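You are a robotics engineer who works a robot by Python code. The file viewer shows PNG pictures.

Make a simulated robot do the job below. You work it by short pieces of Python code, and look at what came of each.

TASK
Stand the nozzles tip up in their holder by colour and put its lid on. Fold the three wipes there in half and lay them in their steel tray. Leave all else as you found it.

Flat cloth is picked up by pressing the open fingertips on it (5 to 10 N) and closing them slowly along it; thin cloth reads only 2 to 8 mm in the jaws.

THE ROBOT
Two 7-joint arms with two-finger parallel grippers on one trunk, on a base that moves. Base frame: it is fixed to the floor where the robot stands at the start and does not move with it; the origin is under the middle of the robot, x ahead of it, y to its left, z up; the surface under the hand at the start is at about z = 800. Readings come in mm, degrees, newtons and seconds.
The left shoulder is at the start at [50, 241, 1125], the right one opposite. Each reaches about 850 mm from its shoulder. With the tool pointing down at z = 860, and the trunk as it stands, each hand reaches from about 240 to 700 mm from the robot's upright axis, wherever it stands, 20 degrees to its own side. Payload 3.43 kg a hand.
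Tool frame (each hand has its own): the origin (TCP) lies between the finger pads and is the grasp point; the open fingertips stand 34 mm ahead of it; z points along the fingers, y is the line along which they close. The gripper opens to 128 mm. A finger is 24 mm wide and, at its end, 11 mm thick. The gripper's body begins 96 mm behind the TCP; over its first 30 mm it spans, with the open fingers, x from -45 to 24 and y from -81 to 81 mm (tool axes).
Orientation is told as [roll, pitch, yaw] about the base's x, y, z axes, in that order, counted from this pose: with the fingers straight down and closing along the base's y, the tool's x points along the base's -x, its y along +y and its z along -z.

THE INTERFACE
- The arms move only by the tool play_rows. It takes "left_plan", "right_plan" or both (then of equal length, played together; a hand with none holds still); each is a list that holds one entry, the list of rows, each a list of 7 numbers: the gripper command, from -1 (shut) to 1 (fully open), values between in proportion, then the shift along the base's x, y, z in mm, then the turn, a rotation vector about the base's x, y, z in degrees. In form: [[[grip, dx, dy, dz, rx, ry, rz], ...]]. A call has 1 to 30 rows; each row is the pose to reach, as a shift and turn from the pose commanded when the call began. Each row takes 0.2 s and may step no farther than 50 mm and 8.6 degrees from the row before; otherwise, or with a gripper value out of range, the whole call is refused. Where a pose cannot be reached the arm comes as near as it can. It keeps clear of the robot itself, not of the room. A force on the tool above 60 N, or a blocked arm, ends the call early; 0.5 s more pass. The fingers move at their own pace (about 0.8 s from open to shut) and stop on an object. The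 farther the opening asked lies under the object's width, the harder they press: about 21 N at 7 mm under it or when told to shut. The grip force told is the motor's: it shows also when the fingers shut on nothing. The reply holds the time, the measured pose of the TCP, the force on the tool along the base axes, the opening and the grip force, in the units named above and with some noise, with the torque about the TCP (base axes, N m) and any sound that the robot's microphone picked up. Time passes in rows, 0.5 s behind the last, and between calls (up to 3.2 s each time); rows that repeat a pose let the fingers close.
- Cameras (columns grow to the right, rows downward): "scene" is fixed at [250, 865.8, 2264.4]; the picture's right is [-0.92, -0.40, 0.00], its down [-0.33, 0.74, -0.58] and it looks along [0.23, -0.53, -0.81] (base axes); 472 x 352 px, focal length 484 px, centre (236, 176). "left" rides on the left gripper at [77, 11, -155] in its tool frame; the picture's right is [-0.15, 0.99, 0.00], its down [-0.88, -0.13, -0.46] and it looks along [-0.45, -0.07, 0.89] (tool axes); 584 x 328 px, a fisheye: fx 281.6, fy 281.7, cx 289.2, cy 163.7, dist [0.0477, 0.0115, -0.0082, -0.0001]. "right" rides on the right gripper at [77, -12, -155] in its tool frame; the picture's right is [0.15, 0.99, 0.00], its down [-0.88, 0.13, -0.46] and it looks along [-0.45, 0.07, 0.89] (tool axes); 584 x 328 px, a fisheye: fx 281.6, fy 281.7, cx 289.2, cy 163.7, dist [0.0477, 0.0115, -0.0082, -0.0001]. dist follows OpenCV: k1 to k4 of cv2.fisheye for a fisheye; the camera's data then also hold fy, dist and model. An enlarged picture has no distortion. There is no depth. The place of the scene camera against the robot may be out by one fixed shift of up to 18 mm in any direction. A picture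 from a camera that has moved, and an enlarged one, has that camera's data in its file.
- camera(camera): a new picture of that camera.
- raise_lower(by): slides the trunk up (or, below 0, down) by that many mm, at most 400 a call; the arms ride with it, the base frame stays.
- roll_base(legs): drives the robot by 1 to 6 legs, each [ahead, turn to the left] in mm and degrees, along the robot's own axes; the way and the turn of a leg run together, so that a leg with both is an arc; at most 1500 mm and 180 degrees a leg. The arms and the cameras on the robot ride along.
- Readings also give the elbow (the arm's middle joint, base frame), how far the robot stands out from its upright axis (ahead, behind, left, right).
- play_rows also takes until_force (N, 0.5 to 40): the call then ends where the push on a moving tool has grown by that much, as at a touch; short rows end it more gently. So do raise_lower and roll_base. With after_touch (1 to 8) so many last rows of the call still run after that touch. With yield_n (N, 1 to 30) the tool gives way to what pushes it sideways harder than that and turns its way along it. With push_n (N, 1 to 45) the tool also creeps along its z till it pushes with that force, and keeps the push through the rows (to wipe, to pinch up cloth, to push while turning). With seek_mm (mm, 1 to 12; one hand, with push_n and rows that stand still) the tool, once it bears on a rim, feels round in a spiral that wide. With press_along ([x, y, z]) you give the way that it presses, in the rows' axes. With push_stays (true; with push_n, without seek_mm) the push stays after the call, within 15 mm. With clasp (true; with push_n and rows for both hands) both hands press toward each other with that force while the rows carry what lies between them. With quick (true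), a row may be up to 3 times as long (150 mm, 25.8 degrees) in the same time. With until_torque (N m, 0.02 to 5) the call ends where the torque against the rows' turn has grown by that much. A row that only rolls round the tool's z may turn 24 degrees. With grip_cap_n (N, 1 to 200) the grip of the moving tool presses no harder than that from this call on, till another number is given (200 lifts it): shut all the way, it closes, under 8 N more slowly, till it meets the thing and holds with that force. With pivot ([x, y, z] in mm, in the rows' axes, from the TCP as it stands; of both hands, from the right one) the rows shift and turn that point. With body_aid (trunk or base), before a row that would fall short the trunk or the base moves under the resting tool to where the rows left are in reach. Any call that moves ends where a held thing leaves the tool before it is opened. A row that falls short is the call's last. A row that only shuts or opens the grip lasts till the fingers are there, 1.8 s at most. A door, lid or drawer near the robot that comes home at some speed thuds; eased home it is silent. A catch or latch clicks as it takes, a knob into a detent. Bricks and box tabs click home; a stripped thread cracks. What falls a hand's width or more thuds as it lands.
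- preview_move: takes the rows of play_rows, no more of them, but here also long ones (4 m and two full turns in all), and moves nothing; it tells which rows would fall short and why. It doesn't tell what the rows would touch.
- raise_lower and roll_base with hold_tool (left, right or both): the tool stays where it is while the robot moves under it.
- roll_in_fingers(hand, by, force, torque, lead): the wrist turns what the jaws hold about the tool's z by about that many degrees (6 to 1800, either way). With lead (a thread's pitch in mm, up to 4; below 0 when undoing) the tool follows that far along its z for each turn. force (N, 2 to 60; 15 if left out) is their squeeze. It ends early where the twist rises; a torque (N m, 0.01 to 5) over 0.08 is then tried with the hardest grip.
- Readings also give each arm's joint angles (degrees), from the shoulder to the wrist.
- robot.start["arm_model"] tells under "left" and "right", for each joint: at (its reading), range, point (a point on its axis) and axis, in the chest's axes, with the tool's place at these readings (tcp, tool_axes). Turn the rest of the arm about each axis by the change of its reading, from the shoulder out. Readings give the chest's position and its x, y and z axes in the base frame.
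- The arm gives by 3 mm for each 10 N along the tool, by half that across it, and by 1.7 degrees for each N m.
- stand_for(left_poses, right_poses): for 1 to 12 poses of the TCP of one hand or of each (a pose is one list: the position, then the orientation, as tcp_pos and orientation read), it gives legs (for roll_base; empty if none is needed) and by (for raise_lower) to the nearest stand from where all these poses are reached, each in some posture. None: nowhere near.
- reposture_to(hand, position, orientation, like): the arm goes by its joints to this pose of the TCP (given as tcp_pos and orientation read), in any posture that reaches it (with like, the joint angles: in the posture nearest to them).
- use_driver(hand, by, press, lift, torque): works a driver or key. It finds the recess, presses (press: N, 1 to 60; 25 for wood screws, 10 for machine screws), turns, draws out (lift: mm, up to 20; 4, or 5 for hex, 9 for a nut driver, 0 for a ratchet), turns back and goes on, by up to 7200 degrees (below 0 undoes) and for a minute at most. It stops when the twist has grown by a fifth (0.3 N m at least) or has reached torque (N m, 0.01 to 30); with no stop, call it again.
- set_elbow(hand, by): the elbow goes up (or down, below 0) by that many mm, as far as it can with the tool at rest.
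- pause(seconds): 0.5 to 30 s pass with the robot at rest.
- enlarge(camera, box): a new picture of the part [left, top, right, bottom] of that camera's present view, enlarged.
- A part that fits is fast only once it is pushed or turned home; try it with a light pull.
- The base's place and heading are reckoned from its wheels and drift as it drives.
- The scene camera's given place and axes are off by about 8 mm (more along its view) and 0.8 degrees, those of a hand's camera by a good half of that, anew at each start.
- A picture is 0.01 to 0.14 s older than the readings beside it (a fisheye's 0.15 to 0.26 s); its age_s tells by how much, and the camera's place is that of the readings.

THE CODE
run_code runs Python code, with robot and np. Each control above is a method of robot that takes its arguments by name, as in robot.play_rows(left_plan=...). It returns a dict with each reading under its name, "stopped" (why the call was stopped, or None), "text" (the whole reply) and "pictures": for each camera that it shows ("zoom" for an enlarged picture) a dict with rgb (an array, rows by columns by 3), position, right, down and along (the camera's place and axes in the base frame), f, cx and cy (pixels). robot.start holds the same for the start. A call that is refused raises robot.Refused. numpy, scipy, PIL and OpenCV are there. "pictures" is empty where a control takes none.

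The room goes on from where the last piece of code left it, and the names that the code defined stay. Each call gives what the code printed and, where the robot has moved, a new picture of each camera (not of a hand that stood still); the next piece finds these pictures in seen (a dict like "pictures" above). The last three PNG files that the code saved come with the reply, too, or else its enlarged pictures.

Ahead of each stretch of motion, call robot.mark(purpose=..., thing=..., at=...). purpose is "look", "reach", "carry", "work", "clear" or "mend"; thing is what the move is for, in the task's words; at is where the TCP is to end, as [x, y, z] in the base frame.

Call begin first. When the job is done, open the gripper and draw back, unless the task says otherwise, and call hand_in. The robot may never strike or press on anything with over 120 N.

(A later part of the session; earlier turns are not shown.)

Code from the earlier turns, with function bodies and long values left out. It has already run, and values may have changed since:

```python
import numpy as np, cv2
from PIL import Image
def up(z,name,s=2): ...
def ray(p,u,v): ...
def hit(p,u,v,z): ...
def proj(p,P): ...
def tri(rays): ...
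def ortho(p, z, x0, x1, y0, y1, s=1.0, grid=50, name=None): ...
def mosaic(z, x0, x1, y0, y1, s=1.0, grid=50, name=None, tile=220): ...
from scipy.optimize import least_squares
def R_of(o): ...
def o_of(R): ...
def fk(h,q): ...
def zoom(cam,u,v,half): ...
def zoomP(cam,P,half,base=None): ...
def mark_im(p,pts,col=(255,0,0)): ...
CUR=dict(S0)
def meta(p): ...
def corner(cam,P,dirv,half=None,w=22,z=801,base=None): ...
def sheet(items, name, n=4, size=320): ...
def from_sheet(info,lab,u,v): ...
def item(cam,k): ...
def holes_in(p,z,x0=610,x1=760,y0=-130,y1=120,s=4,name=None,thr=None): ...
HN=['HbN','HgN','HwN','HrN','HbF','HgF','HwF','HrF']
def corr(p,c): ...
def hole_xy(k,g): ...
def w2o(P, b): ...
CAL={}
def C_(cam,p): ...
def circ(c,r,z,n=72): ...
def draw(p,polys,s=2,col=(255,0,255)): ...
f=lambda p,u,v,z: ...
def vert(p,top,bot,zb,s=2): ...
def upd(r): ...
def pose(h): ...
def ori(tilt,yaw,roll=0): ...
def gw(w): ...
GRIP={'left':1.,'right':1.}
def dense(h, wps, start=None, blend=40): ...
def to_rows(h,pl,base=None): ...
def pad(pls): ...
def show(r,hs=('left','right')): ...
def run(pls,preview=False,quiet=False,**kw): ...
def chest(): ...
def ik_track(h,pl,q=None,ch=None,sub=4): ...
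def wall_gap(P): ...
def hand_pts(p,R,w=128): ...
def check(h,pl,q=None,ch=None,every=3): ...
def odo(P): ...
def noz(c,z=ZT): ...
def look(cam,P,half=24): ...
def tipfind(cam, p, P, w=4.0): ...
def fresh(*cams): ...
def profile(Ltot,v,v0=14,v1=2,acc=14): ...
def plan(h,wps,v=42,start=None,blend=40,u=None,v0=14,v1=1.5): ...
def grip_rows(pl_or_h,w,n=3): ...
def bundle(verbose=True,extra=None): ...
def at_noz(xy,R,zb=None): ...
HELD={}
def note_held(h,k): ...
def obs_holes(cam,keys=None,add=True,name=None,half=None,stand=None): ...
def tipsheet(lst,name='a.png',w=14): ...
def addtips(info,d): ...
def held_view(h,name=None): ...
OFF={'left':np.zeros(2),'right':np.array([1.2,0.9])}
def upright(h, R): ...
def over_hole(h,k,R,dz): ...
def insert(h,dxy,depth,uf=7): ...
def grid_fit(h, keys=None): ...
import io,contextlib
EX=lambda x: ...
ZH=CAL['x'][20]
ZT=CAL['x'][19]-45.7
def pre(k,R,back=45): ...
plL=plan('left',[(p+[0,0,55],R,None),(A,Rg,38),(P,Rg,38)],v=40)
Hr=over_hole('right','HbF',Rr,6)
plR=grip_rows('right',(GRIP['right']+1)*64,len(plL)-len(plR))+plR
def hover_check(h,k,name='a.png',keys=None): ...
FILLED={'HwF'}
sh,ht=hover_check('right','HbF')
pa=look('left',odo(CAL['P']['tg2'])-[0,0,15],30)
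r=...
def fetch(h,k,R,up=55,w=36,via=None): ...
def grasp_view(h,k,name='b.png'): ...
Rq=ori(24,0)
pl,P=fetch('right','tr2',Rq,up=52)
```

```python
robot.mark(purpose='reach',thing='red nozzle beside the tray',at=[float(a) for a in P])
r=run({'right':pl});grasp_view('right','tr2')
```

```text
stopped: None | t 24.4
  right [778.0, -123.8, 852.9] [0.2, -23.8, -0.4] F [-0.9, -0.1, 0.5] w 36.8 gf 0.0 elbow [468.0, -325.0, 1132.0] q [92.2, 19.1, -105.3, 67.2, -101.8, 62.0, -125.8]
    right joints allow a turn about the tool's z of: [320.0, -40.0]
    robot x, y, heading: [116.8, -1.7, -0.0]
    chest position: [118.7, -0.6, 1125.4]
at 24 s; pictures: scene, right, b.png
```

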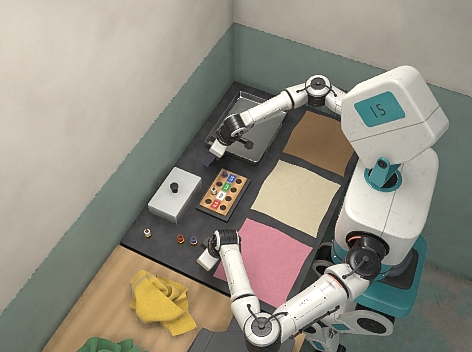

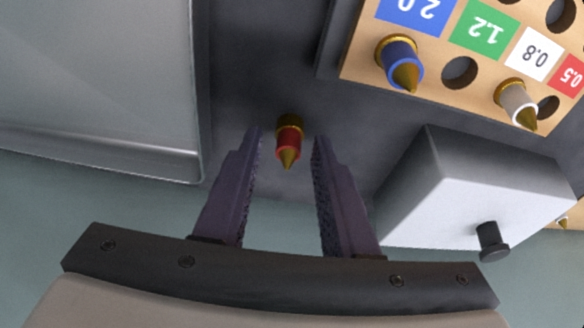

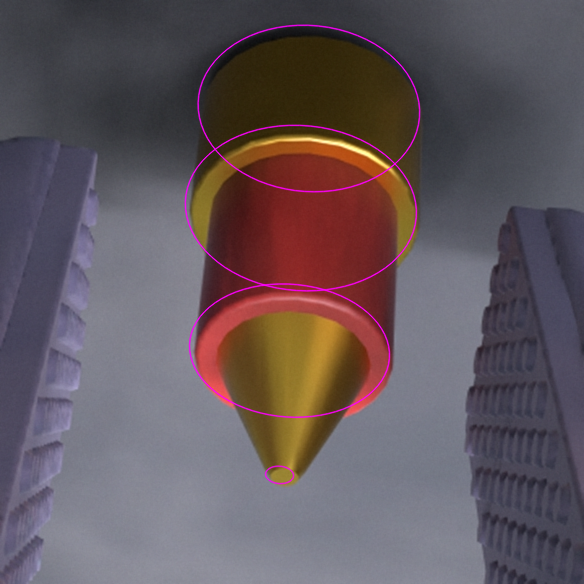

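```python
def close_on(h,k):
    r=run({h:grip_rows(h,18,1)+grip_rows(h,6,2)},quiet=True)
    print('width',r[h+'_width'],'gf',r[h+'_finger_force'],'F',r[h+'_force'])
    assert 14.5<r[h+'_width']<19
    note_held(h,k)
    H=HELD[h];H['b']=H['b']+np.array([-.6,0,-.4])
def carry(h,k,R,zfoot=880,dz=6):
    p,R0_=pose(h);R=upright(h,R);Hh=over_hole(h,k,R,dz)
    f0=p+R0_@HELD[h]['b']
    pl=plan(h,[(p+[0,0,zfoot-f0[2]],R0_,None),(over_hole(h,k,R,zfoot-ZH),R,None),(Hh,R,None)],v=40,blend=30)
    return pl,Hh
close_on('right','tr2')
OFF['right']=np.array([.7,.3])
pl,Hh=carry('right','HrF',ori(24,8),886)
check('right',pl)
print([ (p+R@HELD['right']['b']).round() for p,R,g in pl])
robot.mark(purpose='carry',thing='red nozzle to its holder',at=[float(a) for a in Hh])
r=run({'right':pl});sh,ht=hover_check('right','HrF')
```

```text
width 16.6 gf 21.3 F [-1.0, -0.3, 0.6]
right tr2 foot in tool [12.4  -0.08 50.26] axis [-0.41  0.   -0.91]
0 [ 778. -124.  866.] elbow [ 467. -327. 1138.] gap el 170 hand 364/106 low 830 q [  93.   19. -105.   68. -101.   63. -126.] err 0.2
3 [763. -93. 936.] elbow [ 466. -317. 1174.] gap el 180 hand 393/122 low 900 q [ 100.   18. -102.   71.  -97.   70. -125.] err 0.0
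6 [714.  12. 936.] elbow [ 474. -261. 1180.] gap el 236 hand 490/175 low 900 q [ 101.    7. -101.   74.  -98.   72. -117.] err 0.1
9 [698.  47. 895.] elbow [ 478. -235. 1160.] gap el 262 hand 523/192 low 859 q [  97.    2. -103.   73. -101.   69. -113.] err 0.0
11 [698.  47. 887.] elbow [ 478. -235. 1156.] gap el 262 hand 523/192 low 851 q [  97.    2. -104.   73. -102.   68. -113.] err 0.0
[array([ 787., -124.,  816.]), array([ 787., -124.,  843.]), array([ 785., -119.,  876.]), array([773., -92., 886.]), array([756., -57., 886.]), array([740., -22., 886.]), array([724.,  13., 886.]), array([710.,  43., 880.]), array([707.,  49., 859.]), array([707.,  49., 844.]), array([707.,  49., 838.]), array([707.,  49., 837.])]
stopped: None | t 28.4
  right [698.2, 47.5, 887.5] [0.2, -23.9, 8.0] F [-0.9, -0.3, -0.4] w 16.6 gf 20.8 elbow [478.0, -234.0, 1158.0] q [96.9, 2.2, -104.3, 72.7, -101.3, 67.9, -113.0]
    right joints allow a turn about the tool's z of: [310.0, -60.0]
    robot x, y, heading: [116.8, -1.7, -0.0]
    chest position: [118.8, -0.6, 1125.6]
4 holes; grid [675.88 -12.94  -2.57 828.82] rms 0.05
foot [707.51  48.9  837.14] hole [707.67  48.7 ] 828.8182296951011 shift [ 0.16 -0.21] height 8.3 off [1.29 0.46] axis [-0.  0.  1.]
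at 28 s; pictures: scene, right, a.png
```

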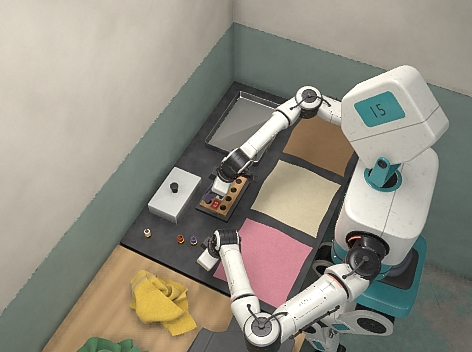

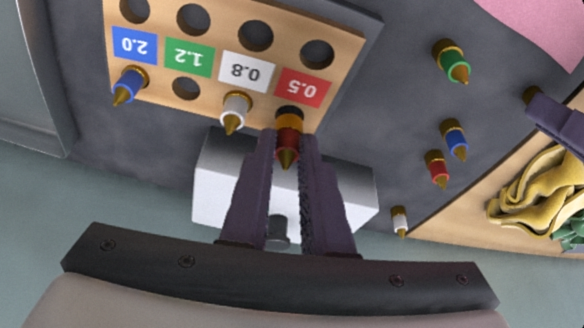

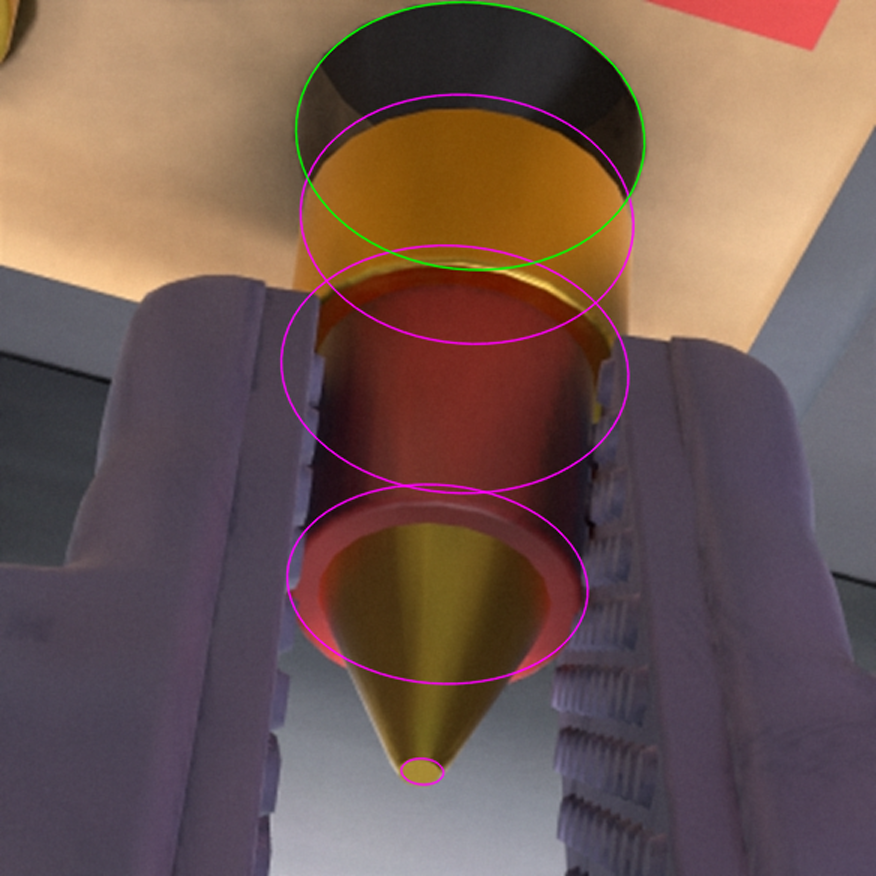

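```python
def put(h,k,dxy,ht,extra=0.8):
    z0=pose(h)[0][2]
    r=insert(h,dxy,ht+12+extra)
    if z0-pose(h)[0][2]>ht+9:
        r=run({h:grip_rows(h,28,3)},quiet=True);FILLED.add(k);print('opened',r[h+'_width'],r[h+'_force'])
        ok=True
    else: ok=False;print('NOT IN')
    fresh(h);held_view(h,'a.png');return ok
put('right','HrF',sh+[-.45,0],ht)
```

```text
stopped stopped in row 6 (right hand): the force on the tool changed by as much as was asked; the commanded pose now lies on the row's line, as far along as the tool got sank 16.7 foot [707.42  47.83 820.44] F [-0.4, -1.4, -0.2] w 16.6
NOT IN
at 30 s; pictures: scene, right, a.png
```

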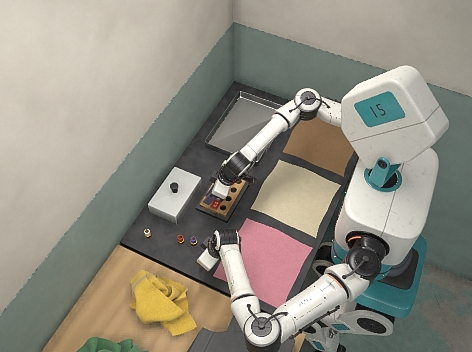

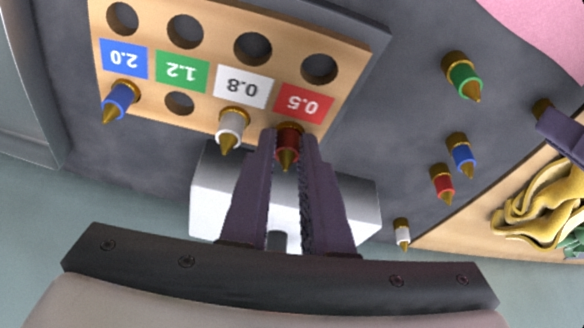

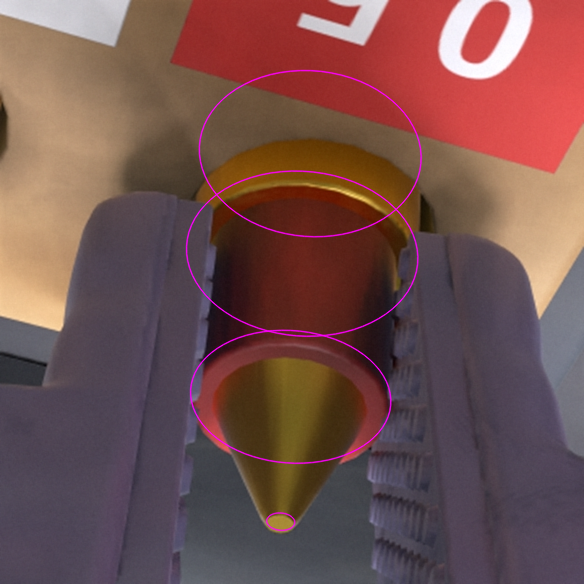

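```python
r=run({'right':grip_rows('right',28,3)},quiet=True);FILLED.add('HrF')
fresh('right');held_view('right','b.png')
p,R=pose('right')
plR=plan('right',[(p+[0,0,62],R,None),((735,-275,950),ori(20,-5),None)],v=46)
HELD['left']['b']=HELD['left']['b']+np.array([-.6,0,-.4])
OFF['left']=np.array([.3,0])
plL,Hh=carry('left','HgF',ori(20,-12),884)
plL=grip_rows('left',(GRIP['left']+1)*64,0)+plL
check('left',plL);check('right',plR)
d=pad({'l':plL,'r':plR});print([round(a[0][1]-b[0][1]) for a,b in zip(d['l'],d['r'])])
```

```text
0 [610. 265. 868.] elbow [ 333.  504. 1132.] gap el 995 hand 748/291 low 832 q [  94.   62. -101.  114. -106.   67. -136.] err 0.0
3 [621. 230. 936.] elbow [ 358.  485. 1159.] gap el 977 hand 713/279 low 899 q [ 101.   55.  -97.  112.  -98.   75. -134.] err 0.3
6 [652. 118. 936.] elbow [ 432.  399. 1168.] gap el 895 hand 602/243 low 899 q [ 100.   34.  -96.  101.  -99.   76. -124.] err 0.1
9 [684.   5. 936.] elbow [ 472.  291. 1167.] gap el 788 hand 492/206 low 899 q [  98.   13.  -96.   81.  -99.   77. -122.] err 0.1
12 [695. -34. 896.] elbow [ 479.  248. 1145.] gap el 745 hand 452/193 low 860 q [  94.    5.  -98.   72. -101.   73. -122.] err 0.3
14 [695. -34. 888.] elbow [ 479.  248. 1141.] gap el 745 hand 452/193 low 852 q [  93.    5.  -98.   72. -102.   73. -122.] err 0.0
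0 [698.  46. 883.] elbow [ 478. -235. 1156.] gap el 262 hand 522/190 low 847 q [  96.    2. -105.   73. -102.   68. -113.] err 0.2
3 [705. -14. 935.] elbow [ 470. -287. 1185.] gap el 210 hand 464/181 low 899 q [ 102.   12. -102.   79.  -98.   72. -116.] err 0.0
6 [ 720. -145.  943.] elbow [ 442. -377. 1186.] gap el 119 hand 340/164 low 906 q [ 103.   29. -103.   85.  -96.   72. -123.] err 0.0
9 [ 732. -253.  949.] elbow [ 411. -428. 1182.] gap el 66 hand 236/148 low 913 q [ 104.   40. -104.   83.  -94.   73. -133.] err 0.0
12 [ 735. -275.  950.] elbow [ 405. -436. 1180.] gap el 59 hand 214/144 low 914 q [ 104.   42. -104.   81.  -93.   73. -135.] err 0.0
[219, 220, 232, 244, 250, 256, 262, 268, 270, 258, 240, 239, 241, 241, 241]
at 31 s; pictures: scene, right, b.png
```

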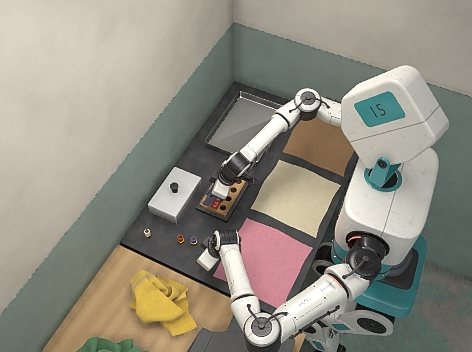

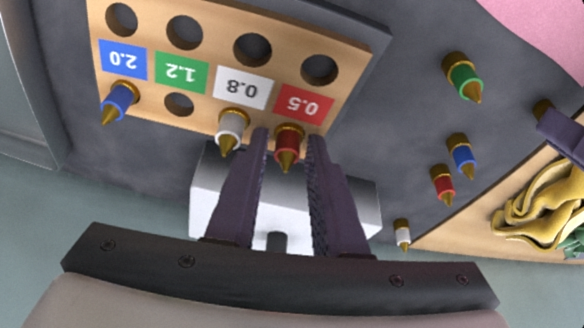

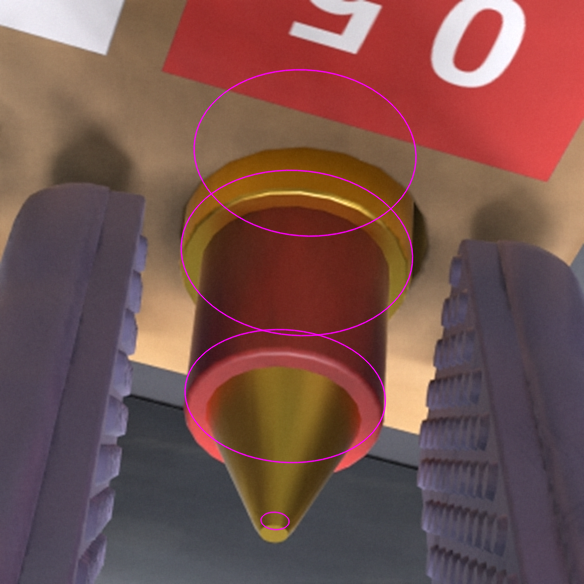

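```python
robot.mark(purpose='carry',thing='green nozzle to its holder',at=[float(a) for a in Hh])
r=run({'left':plL,'right':plR});sh,ht=hover_check('left','HgF')
fresh('scene','right')
pz=robot.enlarge(camera='scene',box=[186,162,262,222])['pictures']['zoom']
def holder_polys(keys,z,fr=lambda P:P): 
    return [c for k in keys for c in noz(fr(CAL['P'][k]),z)[1:]]
Image.fromarray(draw(C_('scene',pz),holder_polys(FILLED,ZH-12),2)).save('b.png')
pz=look('right',odo(CAL['P']['HwF'])+[0,-20,15],45)
Image.fromarray(draw(C_('right',pz),holder_polys(FILLED,ZH-12,odo),2)).save('c.png')
```

```text
stopped: None | t 34.8
  left [695.6, -34.1, 888.2] [0.3, -20.2, -12.1] F [0.6, 1.5, 2.0] w 16.6 gf 18.3 elbow [479.0, 248.0, 1140.0] q [93.2, 5.0, -97.9, 72.1, -101.9, 72.7, -121.9]
  right [734.5, -274.6, 950.8] [0.0, -20.2, -4.9] F [-0.4, -0.3, 0.9] w 27.8 gf 0.1 elbow [405.0, -436.0, 1181.0] q [104.3, 42.4, -103.8, 81.8, -93.2, 73.0, -134.8]
    left joints allow a turn about the tool's z of: [50.0, -320.0]
    right joints allow a turn about the tool's z of: [300.0, -30.0]
    robot x, y, heading: [116.8, -1.7, -0.0]
    chest position: [118.8, -0.6, 1125.8]
4 holes; grid [675.33 -13.23  -2.44 830.38] rms 0.03
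foot [703.28 -35.6  836.62] hole [703.41 -35.45] 830.3844985041279 shift [0.13 0.16] height 6.2 off [0.69 0.22] axis [-0.  0.  1.]
at 35 s; pictures: scene, right, left, a.png, b.png, c.png
```

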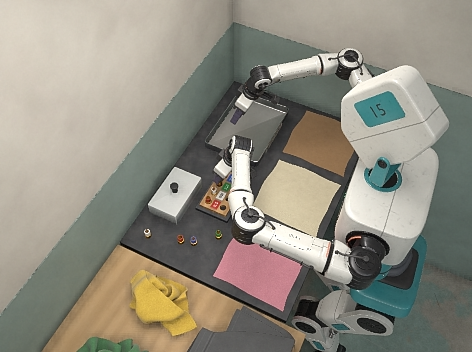

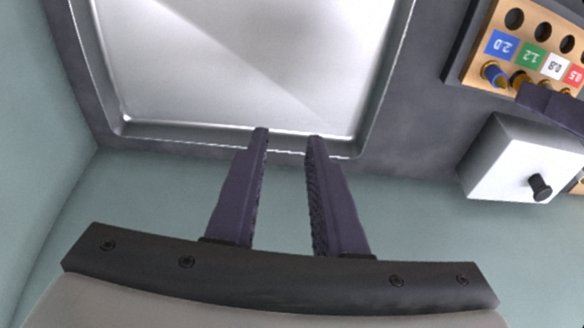

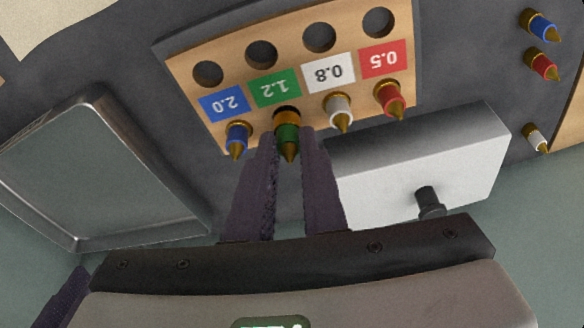

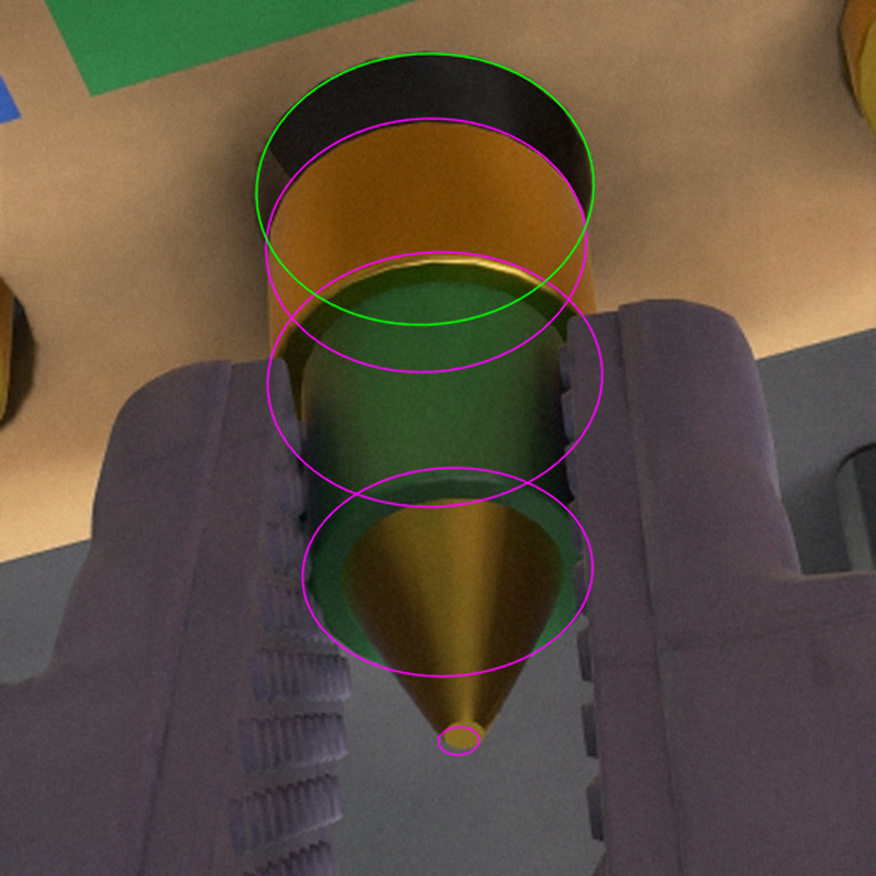

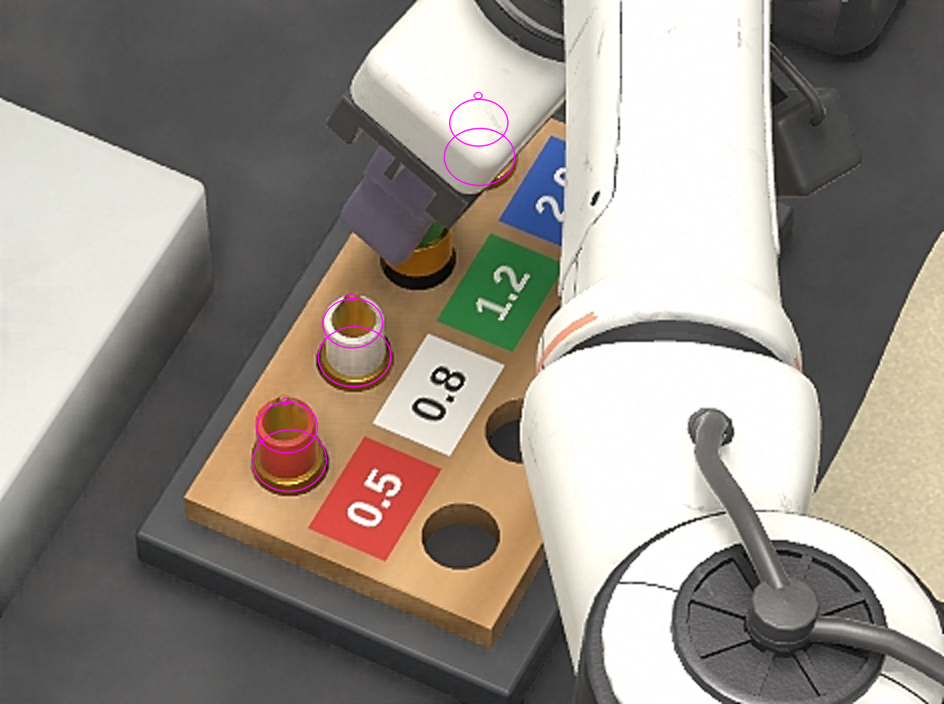

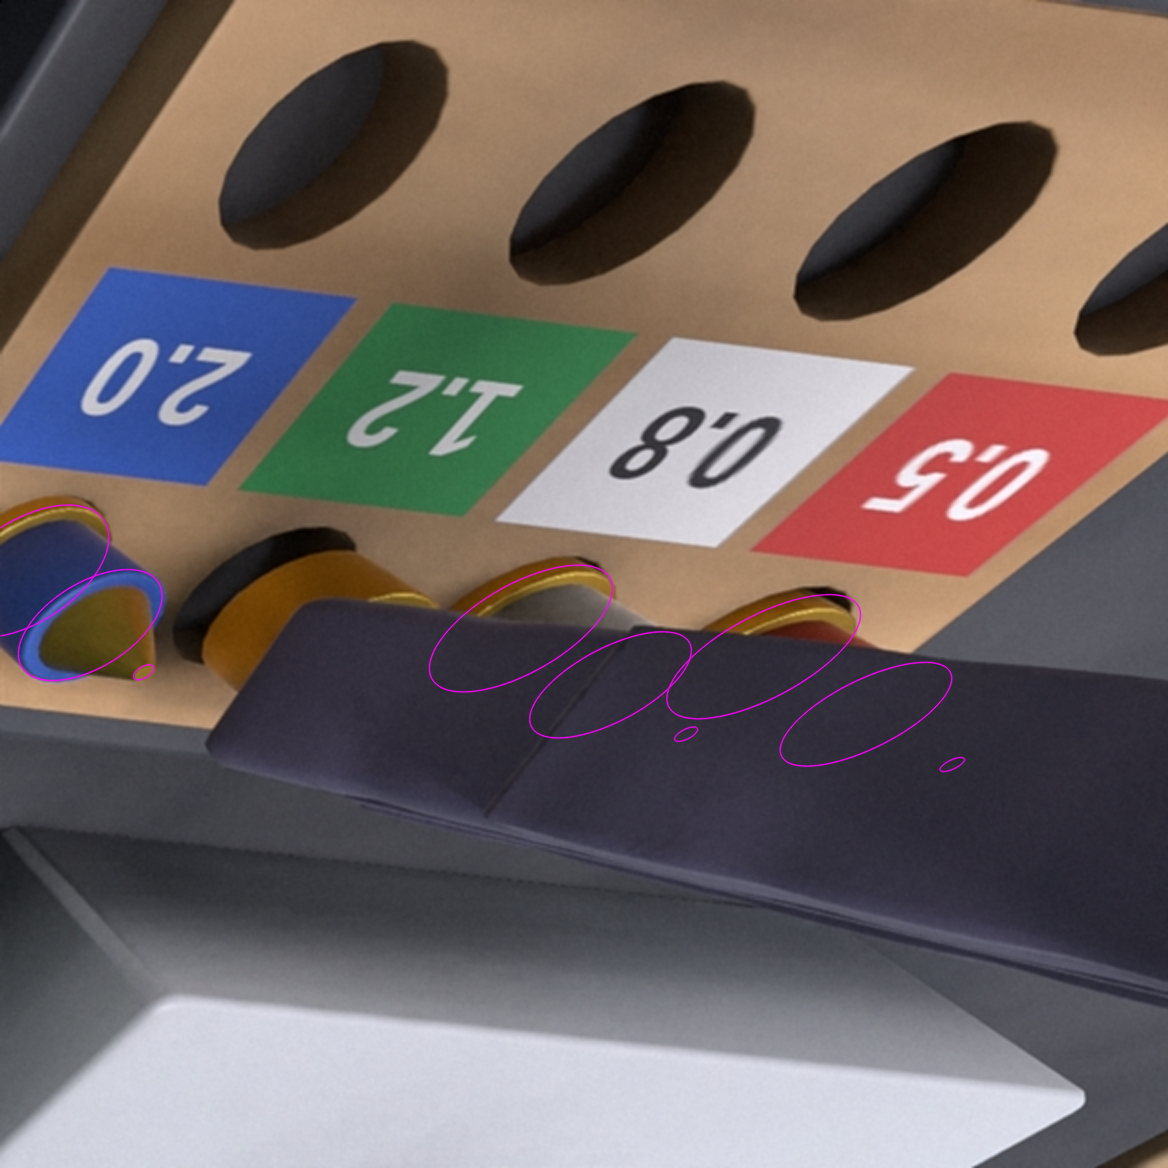

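```python
def put(h,k,dxy,ht,extra=-0.2):
    z0=pose(h)[0][2]
    r=insert(h,dxy,ht+12+extra)
    if z0-pose(h)[0][2]>ht+7.5:
        r=run({h:grip_rows(h,28,2)},quiet=True);FILLED.add(k);print('opened',r[h+'_width'],r[h+'_force'])
        ok=True
    else: ok=False;print('NOT IN')
    fresh(h);held_view(h,'a.png');return ok
if put('left','HgF',sh+[-.15,0],ht):
    pl,P=fetch('left','tg1',ori(20,-12),up=58)
    print([(p+R@np.array([0,0,33])).round() for p,R,g in pl])
    robot.mark(purpose='reach',thing='green nozzle',at=[float(a) for a in P])
    r=run({'left':pl});grasp_view('left','tg1')
```

```text
stopped None sank 16.5 foot [703.27 -35.32 820.13] F [0.7, 1.5, 4.9] w 16.6
opened 27.5 [0.6, 0.2, 2.3]
[array([706., -36., 853.]), array([706., -35., 879.]), array([696., -15., 895.]), array([679.,  20., 893.]), array([662.,  55., 891.]), array([644.,  90., 888.]), array([627., 125., 885.]), array([619., 147., 869.]), array([622., 149., 845.]), array([624., 148., 830.]), array([625., 148., 824.]), array([626., 148., 823.])]
stopped: None | t 39.8
  left [615.0, 149.8, 853.7] [0.0, -19.9, -12.1] F [-0.1, 0.8, 2.0] w 34.6 gf 0.1 elbow [411.0, 434.0, 1132.0] q [92.9, 42.2, -102.6, 111.0, -109.5, 69.0, -118.4]
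    left joints allow a turn about the tool's z of: [60.0, -330.0]
    robot x, y, heading: [116.8, -1.7, -0.0]
    chest position: [118.7, -0.6, 1124.2]
at 40 s; pictures: scene, left, a.png, b.png
```

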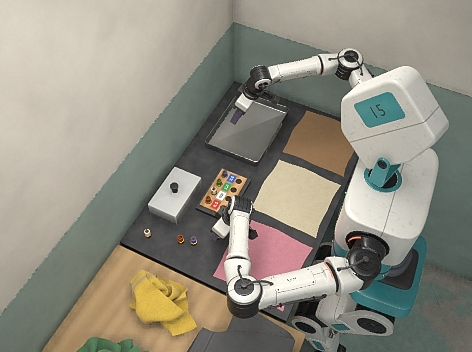

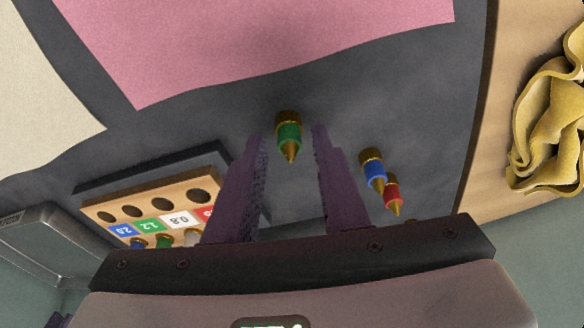

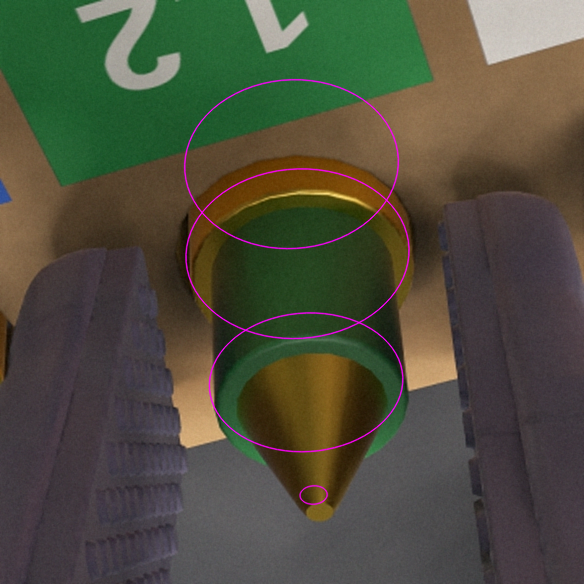

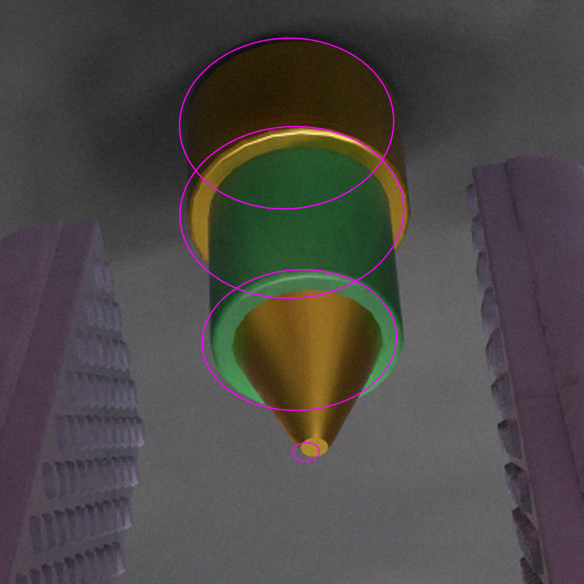

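```python
close_on('left','tg1')
OFF['left']=np.array([.7,.2])
pl,Hh=carry('left','HgN',ori(20,-12),862)
print([(p+R@HELD['left']['b']).round() for p,R,g in pl])
robot.mark(purpose='carry',thing='green nozzle to its holder',at=[float(a) for a in Hh])
r=run({'left':pl});sh,ht=hover_check('left','HgN')
```

```text
width 16.6 gf 19.9 F [0.5, 2.0, 2.0]
left tg1 foot in tool [11.52 -0.   50.89] axis [-0.34  0.   -0.94]
[array([622., 148., 815.]), array([622., 148., 840.]), array([624., 131., 860.]), array([629.,  97., 862.]), array([633.,  61., 862.]), array([638.,  24., 862.]), array([643., -12., 862.]), array([645., -31., 857.]), array([645., -33., 844.]), array([645., -33., 838.]), array([645., -33., 837.])]
stopped: None | t 43.6
  left [638.9, -31.5, 888.4] [0.0, -20.2, -12.0] F [1.1, 0.0, 1.0] w 16.6 gf 19.5 elbow [477.0, 272.0, 1148.0] q [94.7, 9.5, -98.7, 88.0, -104.1, 74.6, -110.3]
    left joints allow a turn about the tool's z of: [60.0, -310.0]
    robot x, y, heading: [116.8, -1.7, -0.0]
    chest position: [118.8, -0.6, 1125.7]
3 holes; grid [675.65 -13.24  -2.4  828.02] rms 0.02
foot [645.93 -32.99 837.25] hole [645.8 -33. ] 828.0237505743049 shift [-0.13 -0.01] height 9.2 off [1.01 0.14] axis [-0.01  0.    1.  ]
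at 44 s; pictures: scene, left, a.png
```

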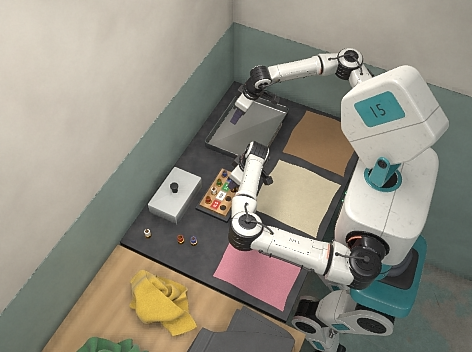

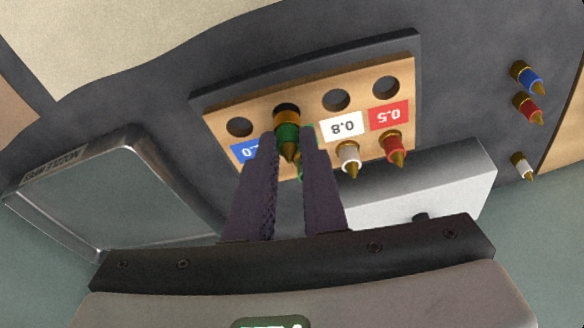

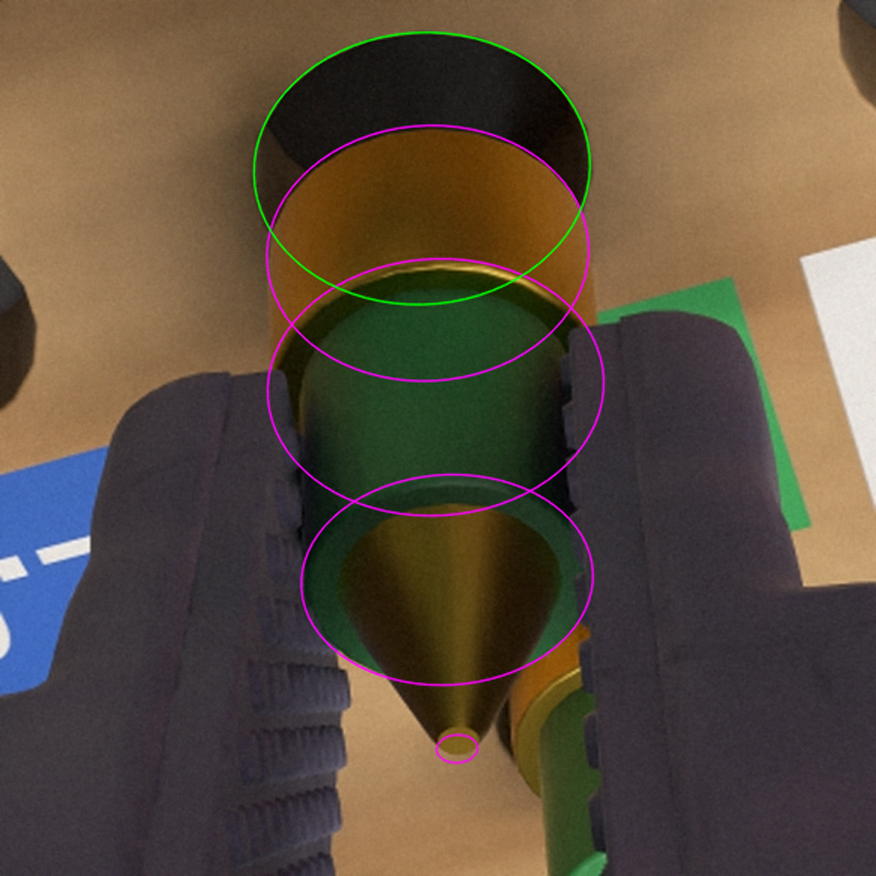

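```python
if put('left','HgN',sh+[-.25,0],ht,-1.0):
    pl,P=fetch('left','tb1',ori(20,-10),up=58)
    print([(p+R@np.array([0,0,33])).round() for p,R,g in pl])
    robot.mark(purpose='reach',thing='blue nozzle',at=[float(a) for a in P])
    r=run({'left':pl});grasp_view('left','tb1')
```

```text
stopped stopped in row 6 (left hand): the force on the tool changed by as much as was asked; the commanded pose now lies on the row's line, as far along as the tool got sank 16.9 foot [645.03 -32.59 820.35] F [0.6, 0.9, 2.0] w 16.6
opened 27.8 [0.5, 0.9, 1.6]
[array([649., -33., 854.]), array([649., -32., 880.]), array([652., -12., 897.]), array([657.,  26., 895.]), array([662.,  65., 892.]), array([667., 103., 890.]), array([672., 141., 888.]), array([677., 180., 885.]), array([683., 203., 869.]), array([687., 205., 845.]), array([690., 204., 830.]), array([691., 204., 824.]), array([691., 204., 823.])]
stopped: None | t 49.7
  left [680.1, 205.6, 853.4] [-0.1, -19.9, -9.9] F [0.4, 0.2, 1.1] w 36.8 gf 0.1 elbow [405.0, 442.0, 1127.0] q [90.9, 44.1, -100.6, 96.5, -105.0, 65.7, -133.1]
    left joints allow a turn about the tool's z of: [40.0, -310.0]
    robot x, y, heading: [116.8, -1.7, -0.0]
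    chest position: [118.8, -0.6, 1127.0]
at 50 s; pictures: scene, left, a.png, b.png
```

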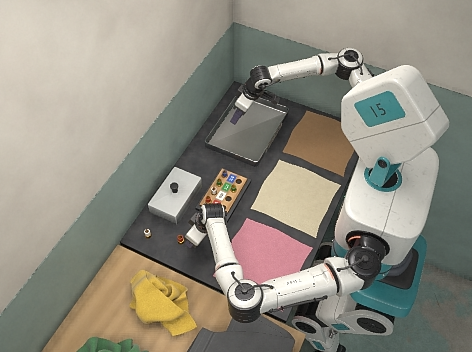

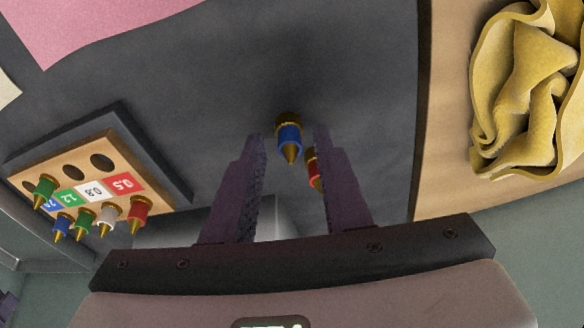

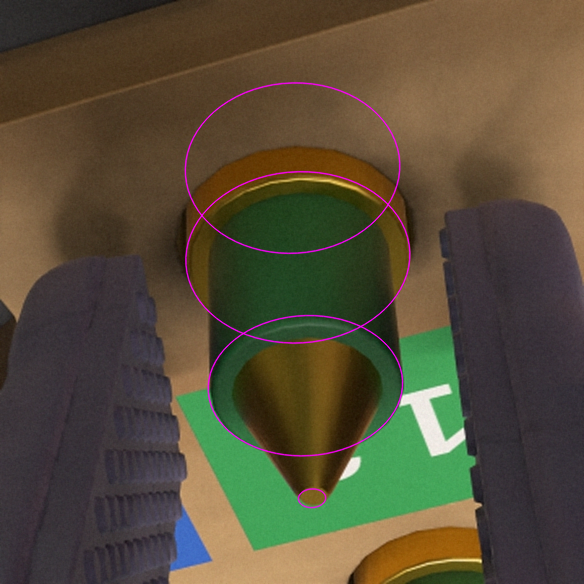

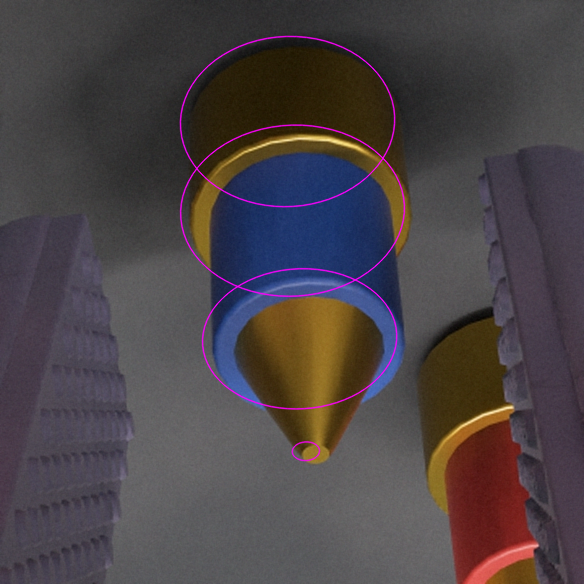

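```python
close_on('left','tb1')
OFF['left']=np.array([.6,.2])
pl,Hh=carry('left','HbN',ori(20,-12),882)
print([(p+R@HELD['left']['b']).round() for p,R,g in pl])
pl=pl+[pl[-1]]
robot.mark(purpose='carry',thing='blue nozzle to its holder',at=[float(a) for a in Hh])
r=run({'left':pl});sh,ht=hover_check('left','HbN')
```

```text
width 16.6 gf 20.8 F [-0.7, 0.0, 2.7]
left tb1 foot in tool [10.79  0.04 50.83] axis [-0.34 -0.   -0.94]
[array([687., 204., 816.]), array([687., 204., 844.]), array([686., 196., 875.]), array([681., 164., 882.]), array([675., 125., 882.]), array([669.,  86., 882.]), array([663.,  47., 882.]), array([657.,   8., 882.]), array([650., -31., 882.]), array([645., -67., 879.]), array([644., -75., 860.]), array([644., -75., 845.]), array([644., -75., 838.]), array([644., -75., 837.])]
stopped: None | t 54.0
  left [636.3, -73.5, 887.4] [-0.3, -19.9, -11.9] F [0.8, 1.3, 0.7] w 16.6 gf 20.6 elbow [479.0, 232.0, 1146.0] q [94.3, 2.1, -98.4, 81.1, -103.1, 74.9, -109.9]
    left joints allow a turn about the tool's z of: [60.0, -310.0]
    robot x, y, heading: [116.8, -1.7, -0.0]
    chest position: [118.8, -0.6, 1125.5]
left HwN off [-0.59  0.04] dia [23.3 23.3]
left HrN off [-0.58 -0.3 ] dia [23.3 23.3]

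foot [643.68 -75.28 836.51] hole [643.56 -74.89] 830.7088655296875 shift [-0.12  0.39] height 5.8 off [0.6 0.2] axis [0. 0. 1.]
at 54 s; pictures: scene, left, a.png
```

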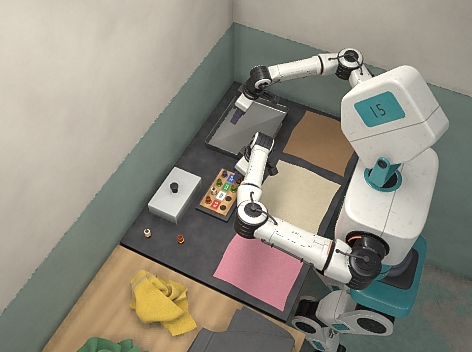

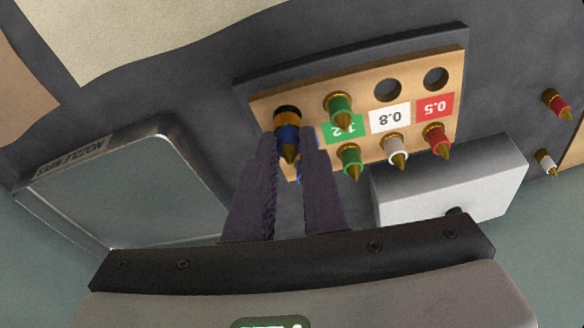

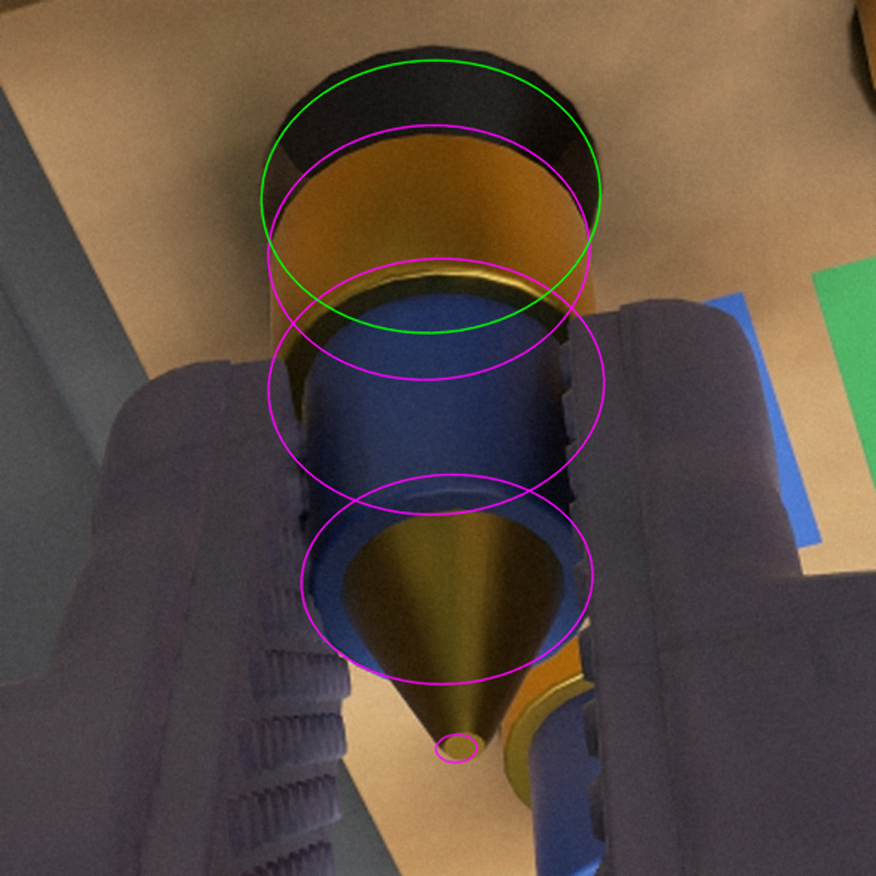

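```python
if put('left','HbN',np.array([-.55,.5]),ht,-0.8):
    pl,P=fetch('left','tr1',ori(22,-8),up=58)
    print([(p+R@np.array([0,0,33])).round() for p,R,g in pl])
    robot.mark(purpose='reach',thing='red nozzle',at=[float(a) for a in P])
    r=run({'left':pl});grasp_view('left','tr1')
```

```text
stopped None sank 16.0 foot [643.18 -74.78 820.51] F [1.1, 1.3, 3.6] w 16.6
opened 27.8 [1.8, 0.6, 2.5]
[array([647., -76., 852.]), array([647., -75., 877.]), array([652., -57., 895.]), array([661., -22., 895.]), array([670.,  15., 893.]), array([679.,  51., 891.]), array([689.,  87., 890.]), array([698., 123., 888.]), array([707., 159., 886.]), array([717., 195., 884.]), array([725., 215., 867.]), array([730., 217., 844.]), array([733., 216., 830.]), array([734., 216., 824.]), array([734., 216., 823.])]
stopped: None | t 59.6
  left [722.2, 218.4, 853.7] [0.4, -22.0, -8.3] F [0.9, 0.4, 1.9] w 35.8 gf 0.0 elbow [416.0, 429.0, 1125.0] q [90.9, 41.0, -100.9, 87.4, -104.2, 63.1, -137.0]
    left joints allow a turn about the tool's z of: [30.0, -320.0]
    robot x, y, heading: [116.8, -1.7, -0.0]
    chest position: [118.7, -0.6, 1125.2]
at 60 s; pictures: scene, left, a.png, b.png
```

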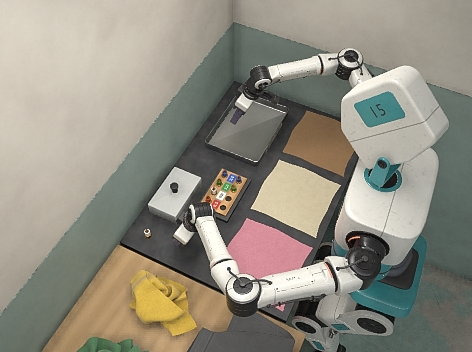

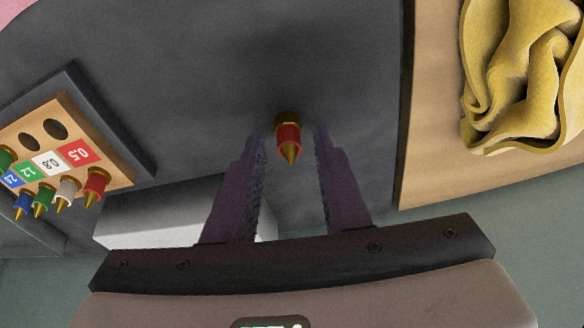

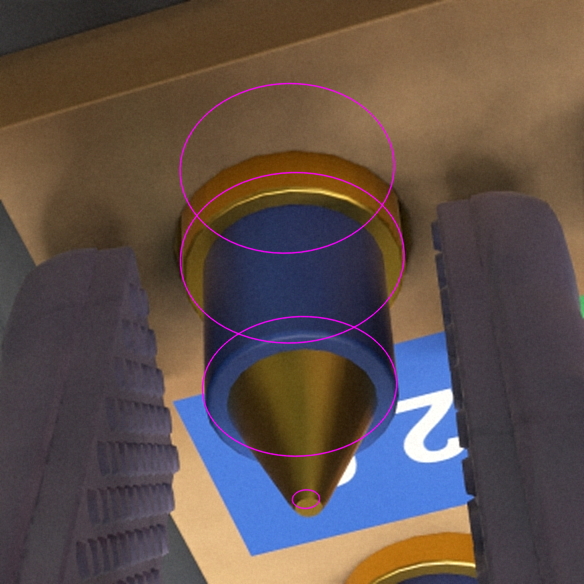

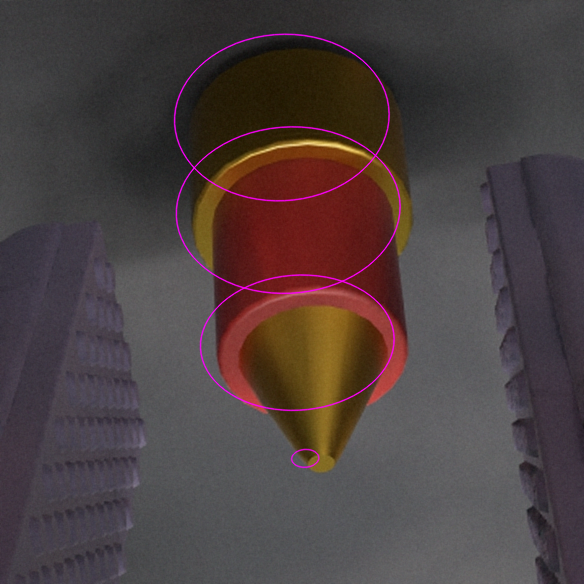

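```python
close_on('left','tr1')
HELD['left']['b']=HELD['left']['b']+np.array([-.5,0,0])
OFF['left']=np.array([.3,.3])
pl,Hh=carry('left','HrN',ori(22,-10),866)
print([(p+R@HELD['left']['b']).round() for p,R,g in pl])
robot.mark(purpose='carry',thing='red nozzle to its holder',at=[float(a) for a in Hh])
r=run({'left':pl});sh,ht=hover_check('left','HrN')
```

```text
width 16.6 gf 19.4 F [-0.9, 0.8, 1.7]
left tr1 foot in tool [12.27  0.04 50.82] axis [-0.38 -0.   -0.93]
[array([731., 218., 816.]), array([731., 217., 842.]), array([723., 203., 864.]), array([708., 170., 866.]), array([691., 136., 866.]), array([674., 102., 866.]), array([657.,  68., 866.]), array([649.,  52., 858.]), array([649.,  51., 844.]), array([649.,  51., 838.]), array([649.,  51., 837.])]
stopped: None | t 63.2
  left [639.9, 51.8, 887.6] [0.2, -22.0, -9.9] F [2.2, 0.7, 2.8] w 16.6 gf 19.0 elbow [459.0, 348.0, 1150.0] q [95.6, 24.0, -100.1, 100.2, -107.3, 73.3, -109.7]
    left joints allow a turn about the tool's z of: [60.0, -320.0]
    robot x, y, heading: [116.8, -1.7, -0.0]
    chest position: [118.8, -0.6, 1125.1]
left HwN off [0.1 1. ] dia [23.3 23.3]

foot [648.34  50.55 836.67] hole [648.74  51.05] 830.7088655296875 shift [0.4  0.51] height 6.0 off [0.3 0.3] axis [ 0.   -0.01  1.  ]
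at 63 s; pictures: scene, left, a.png
```

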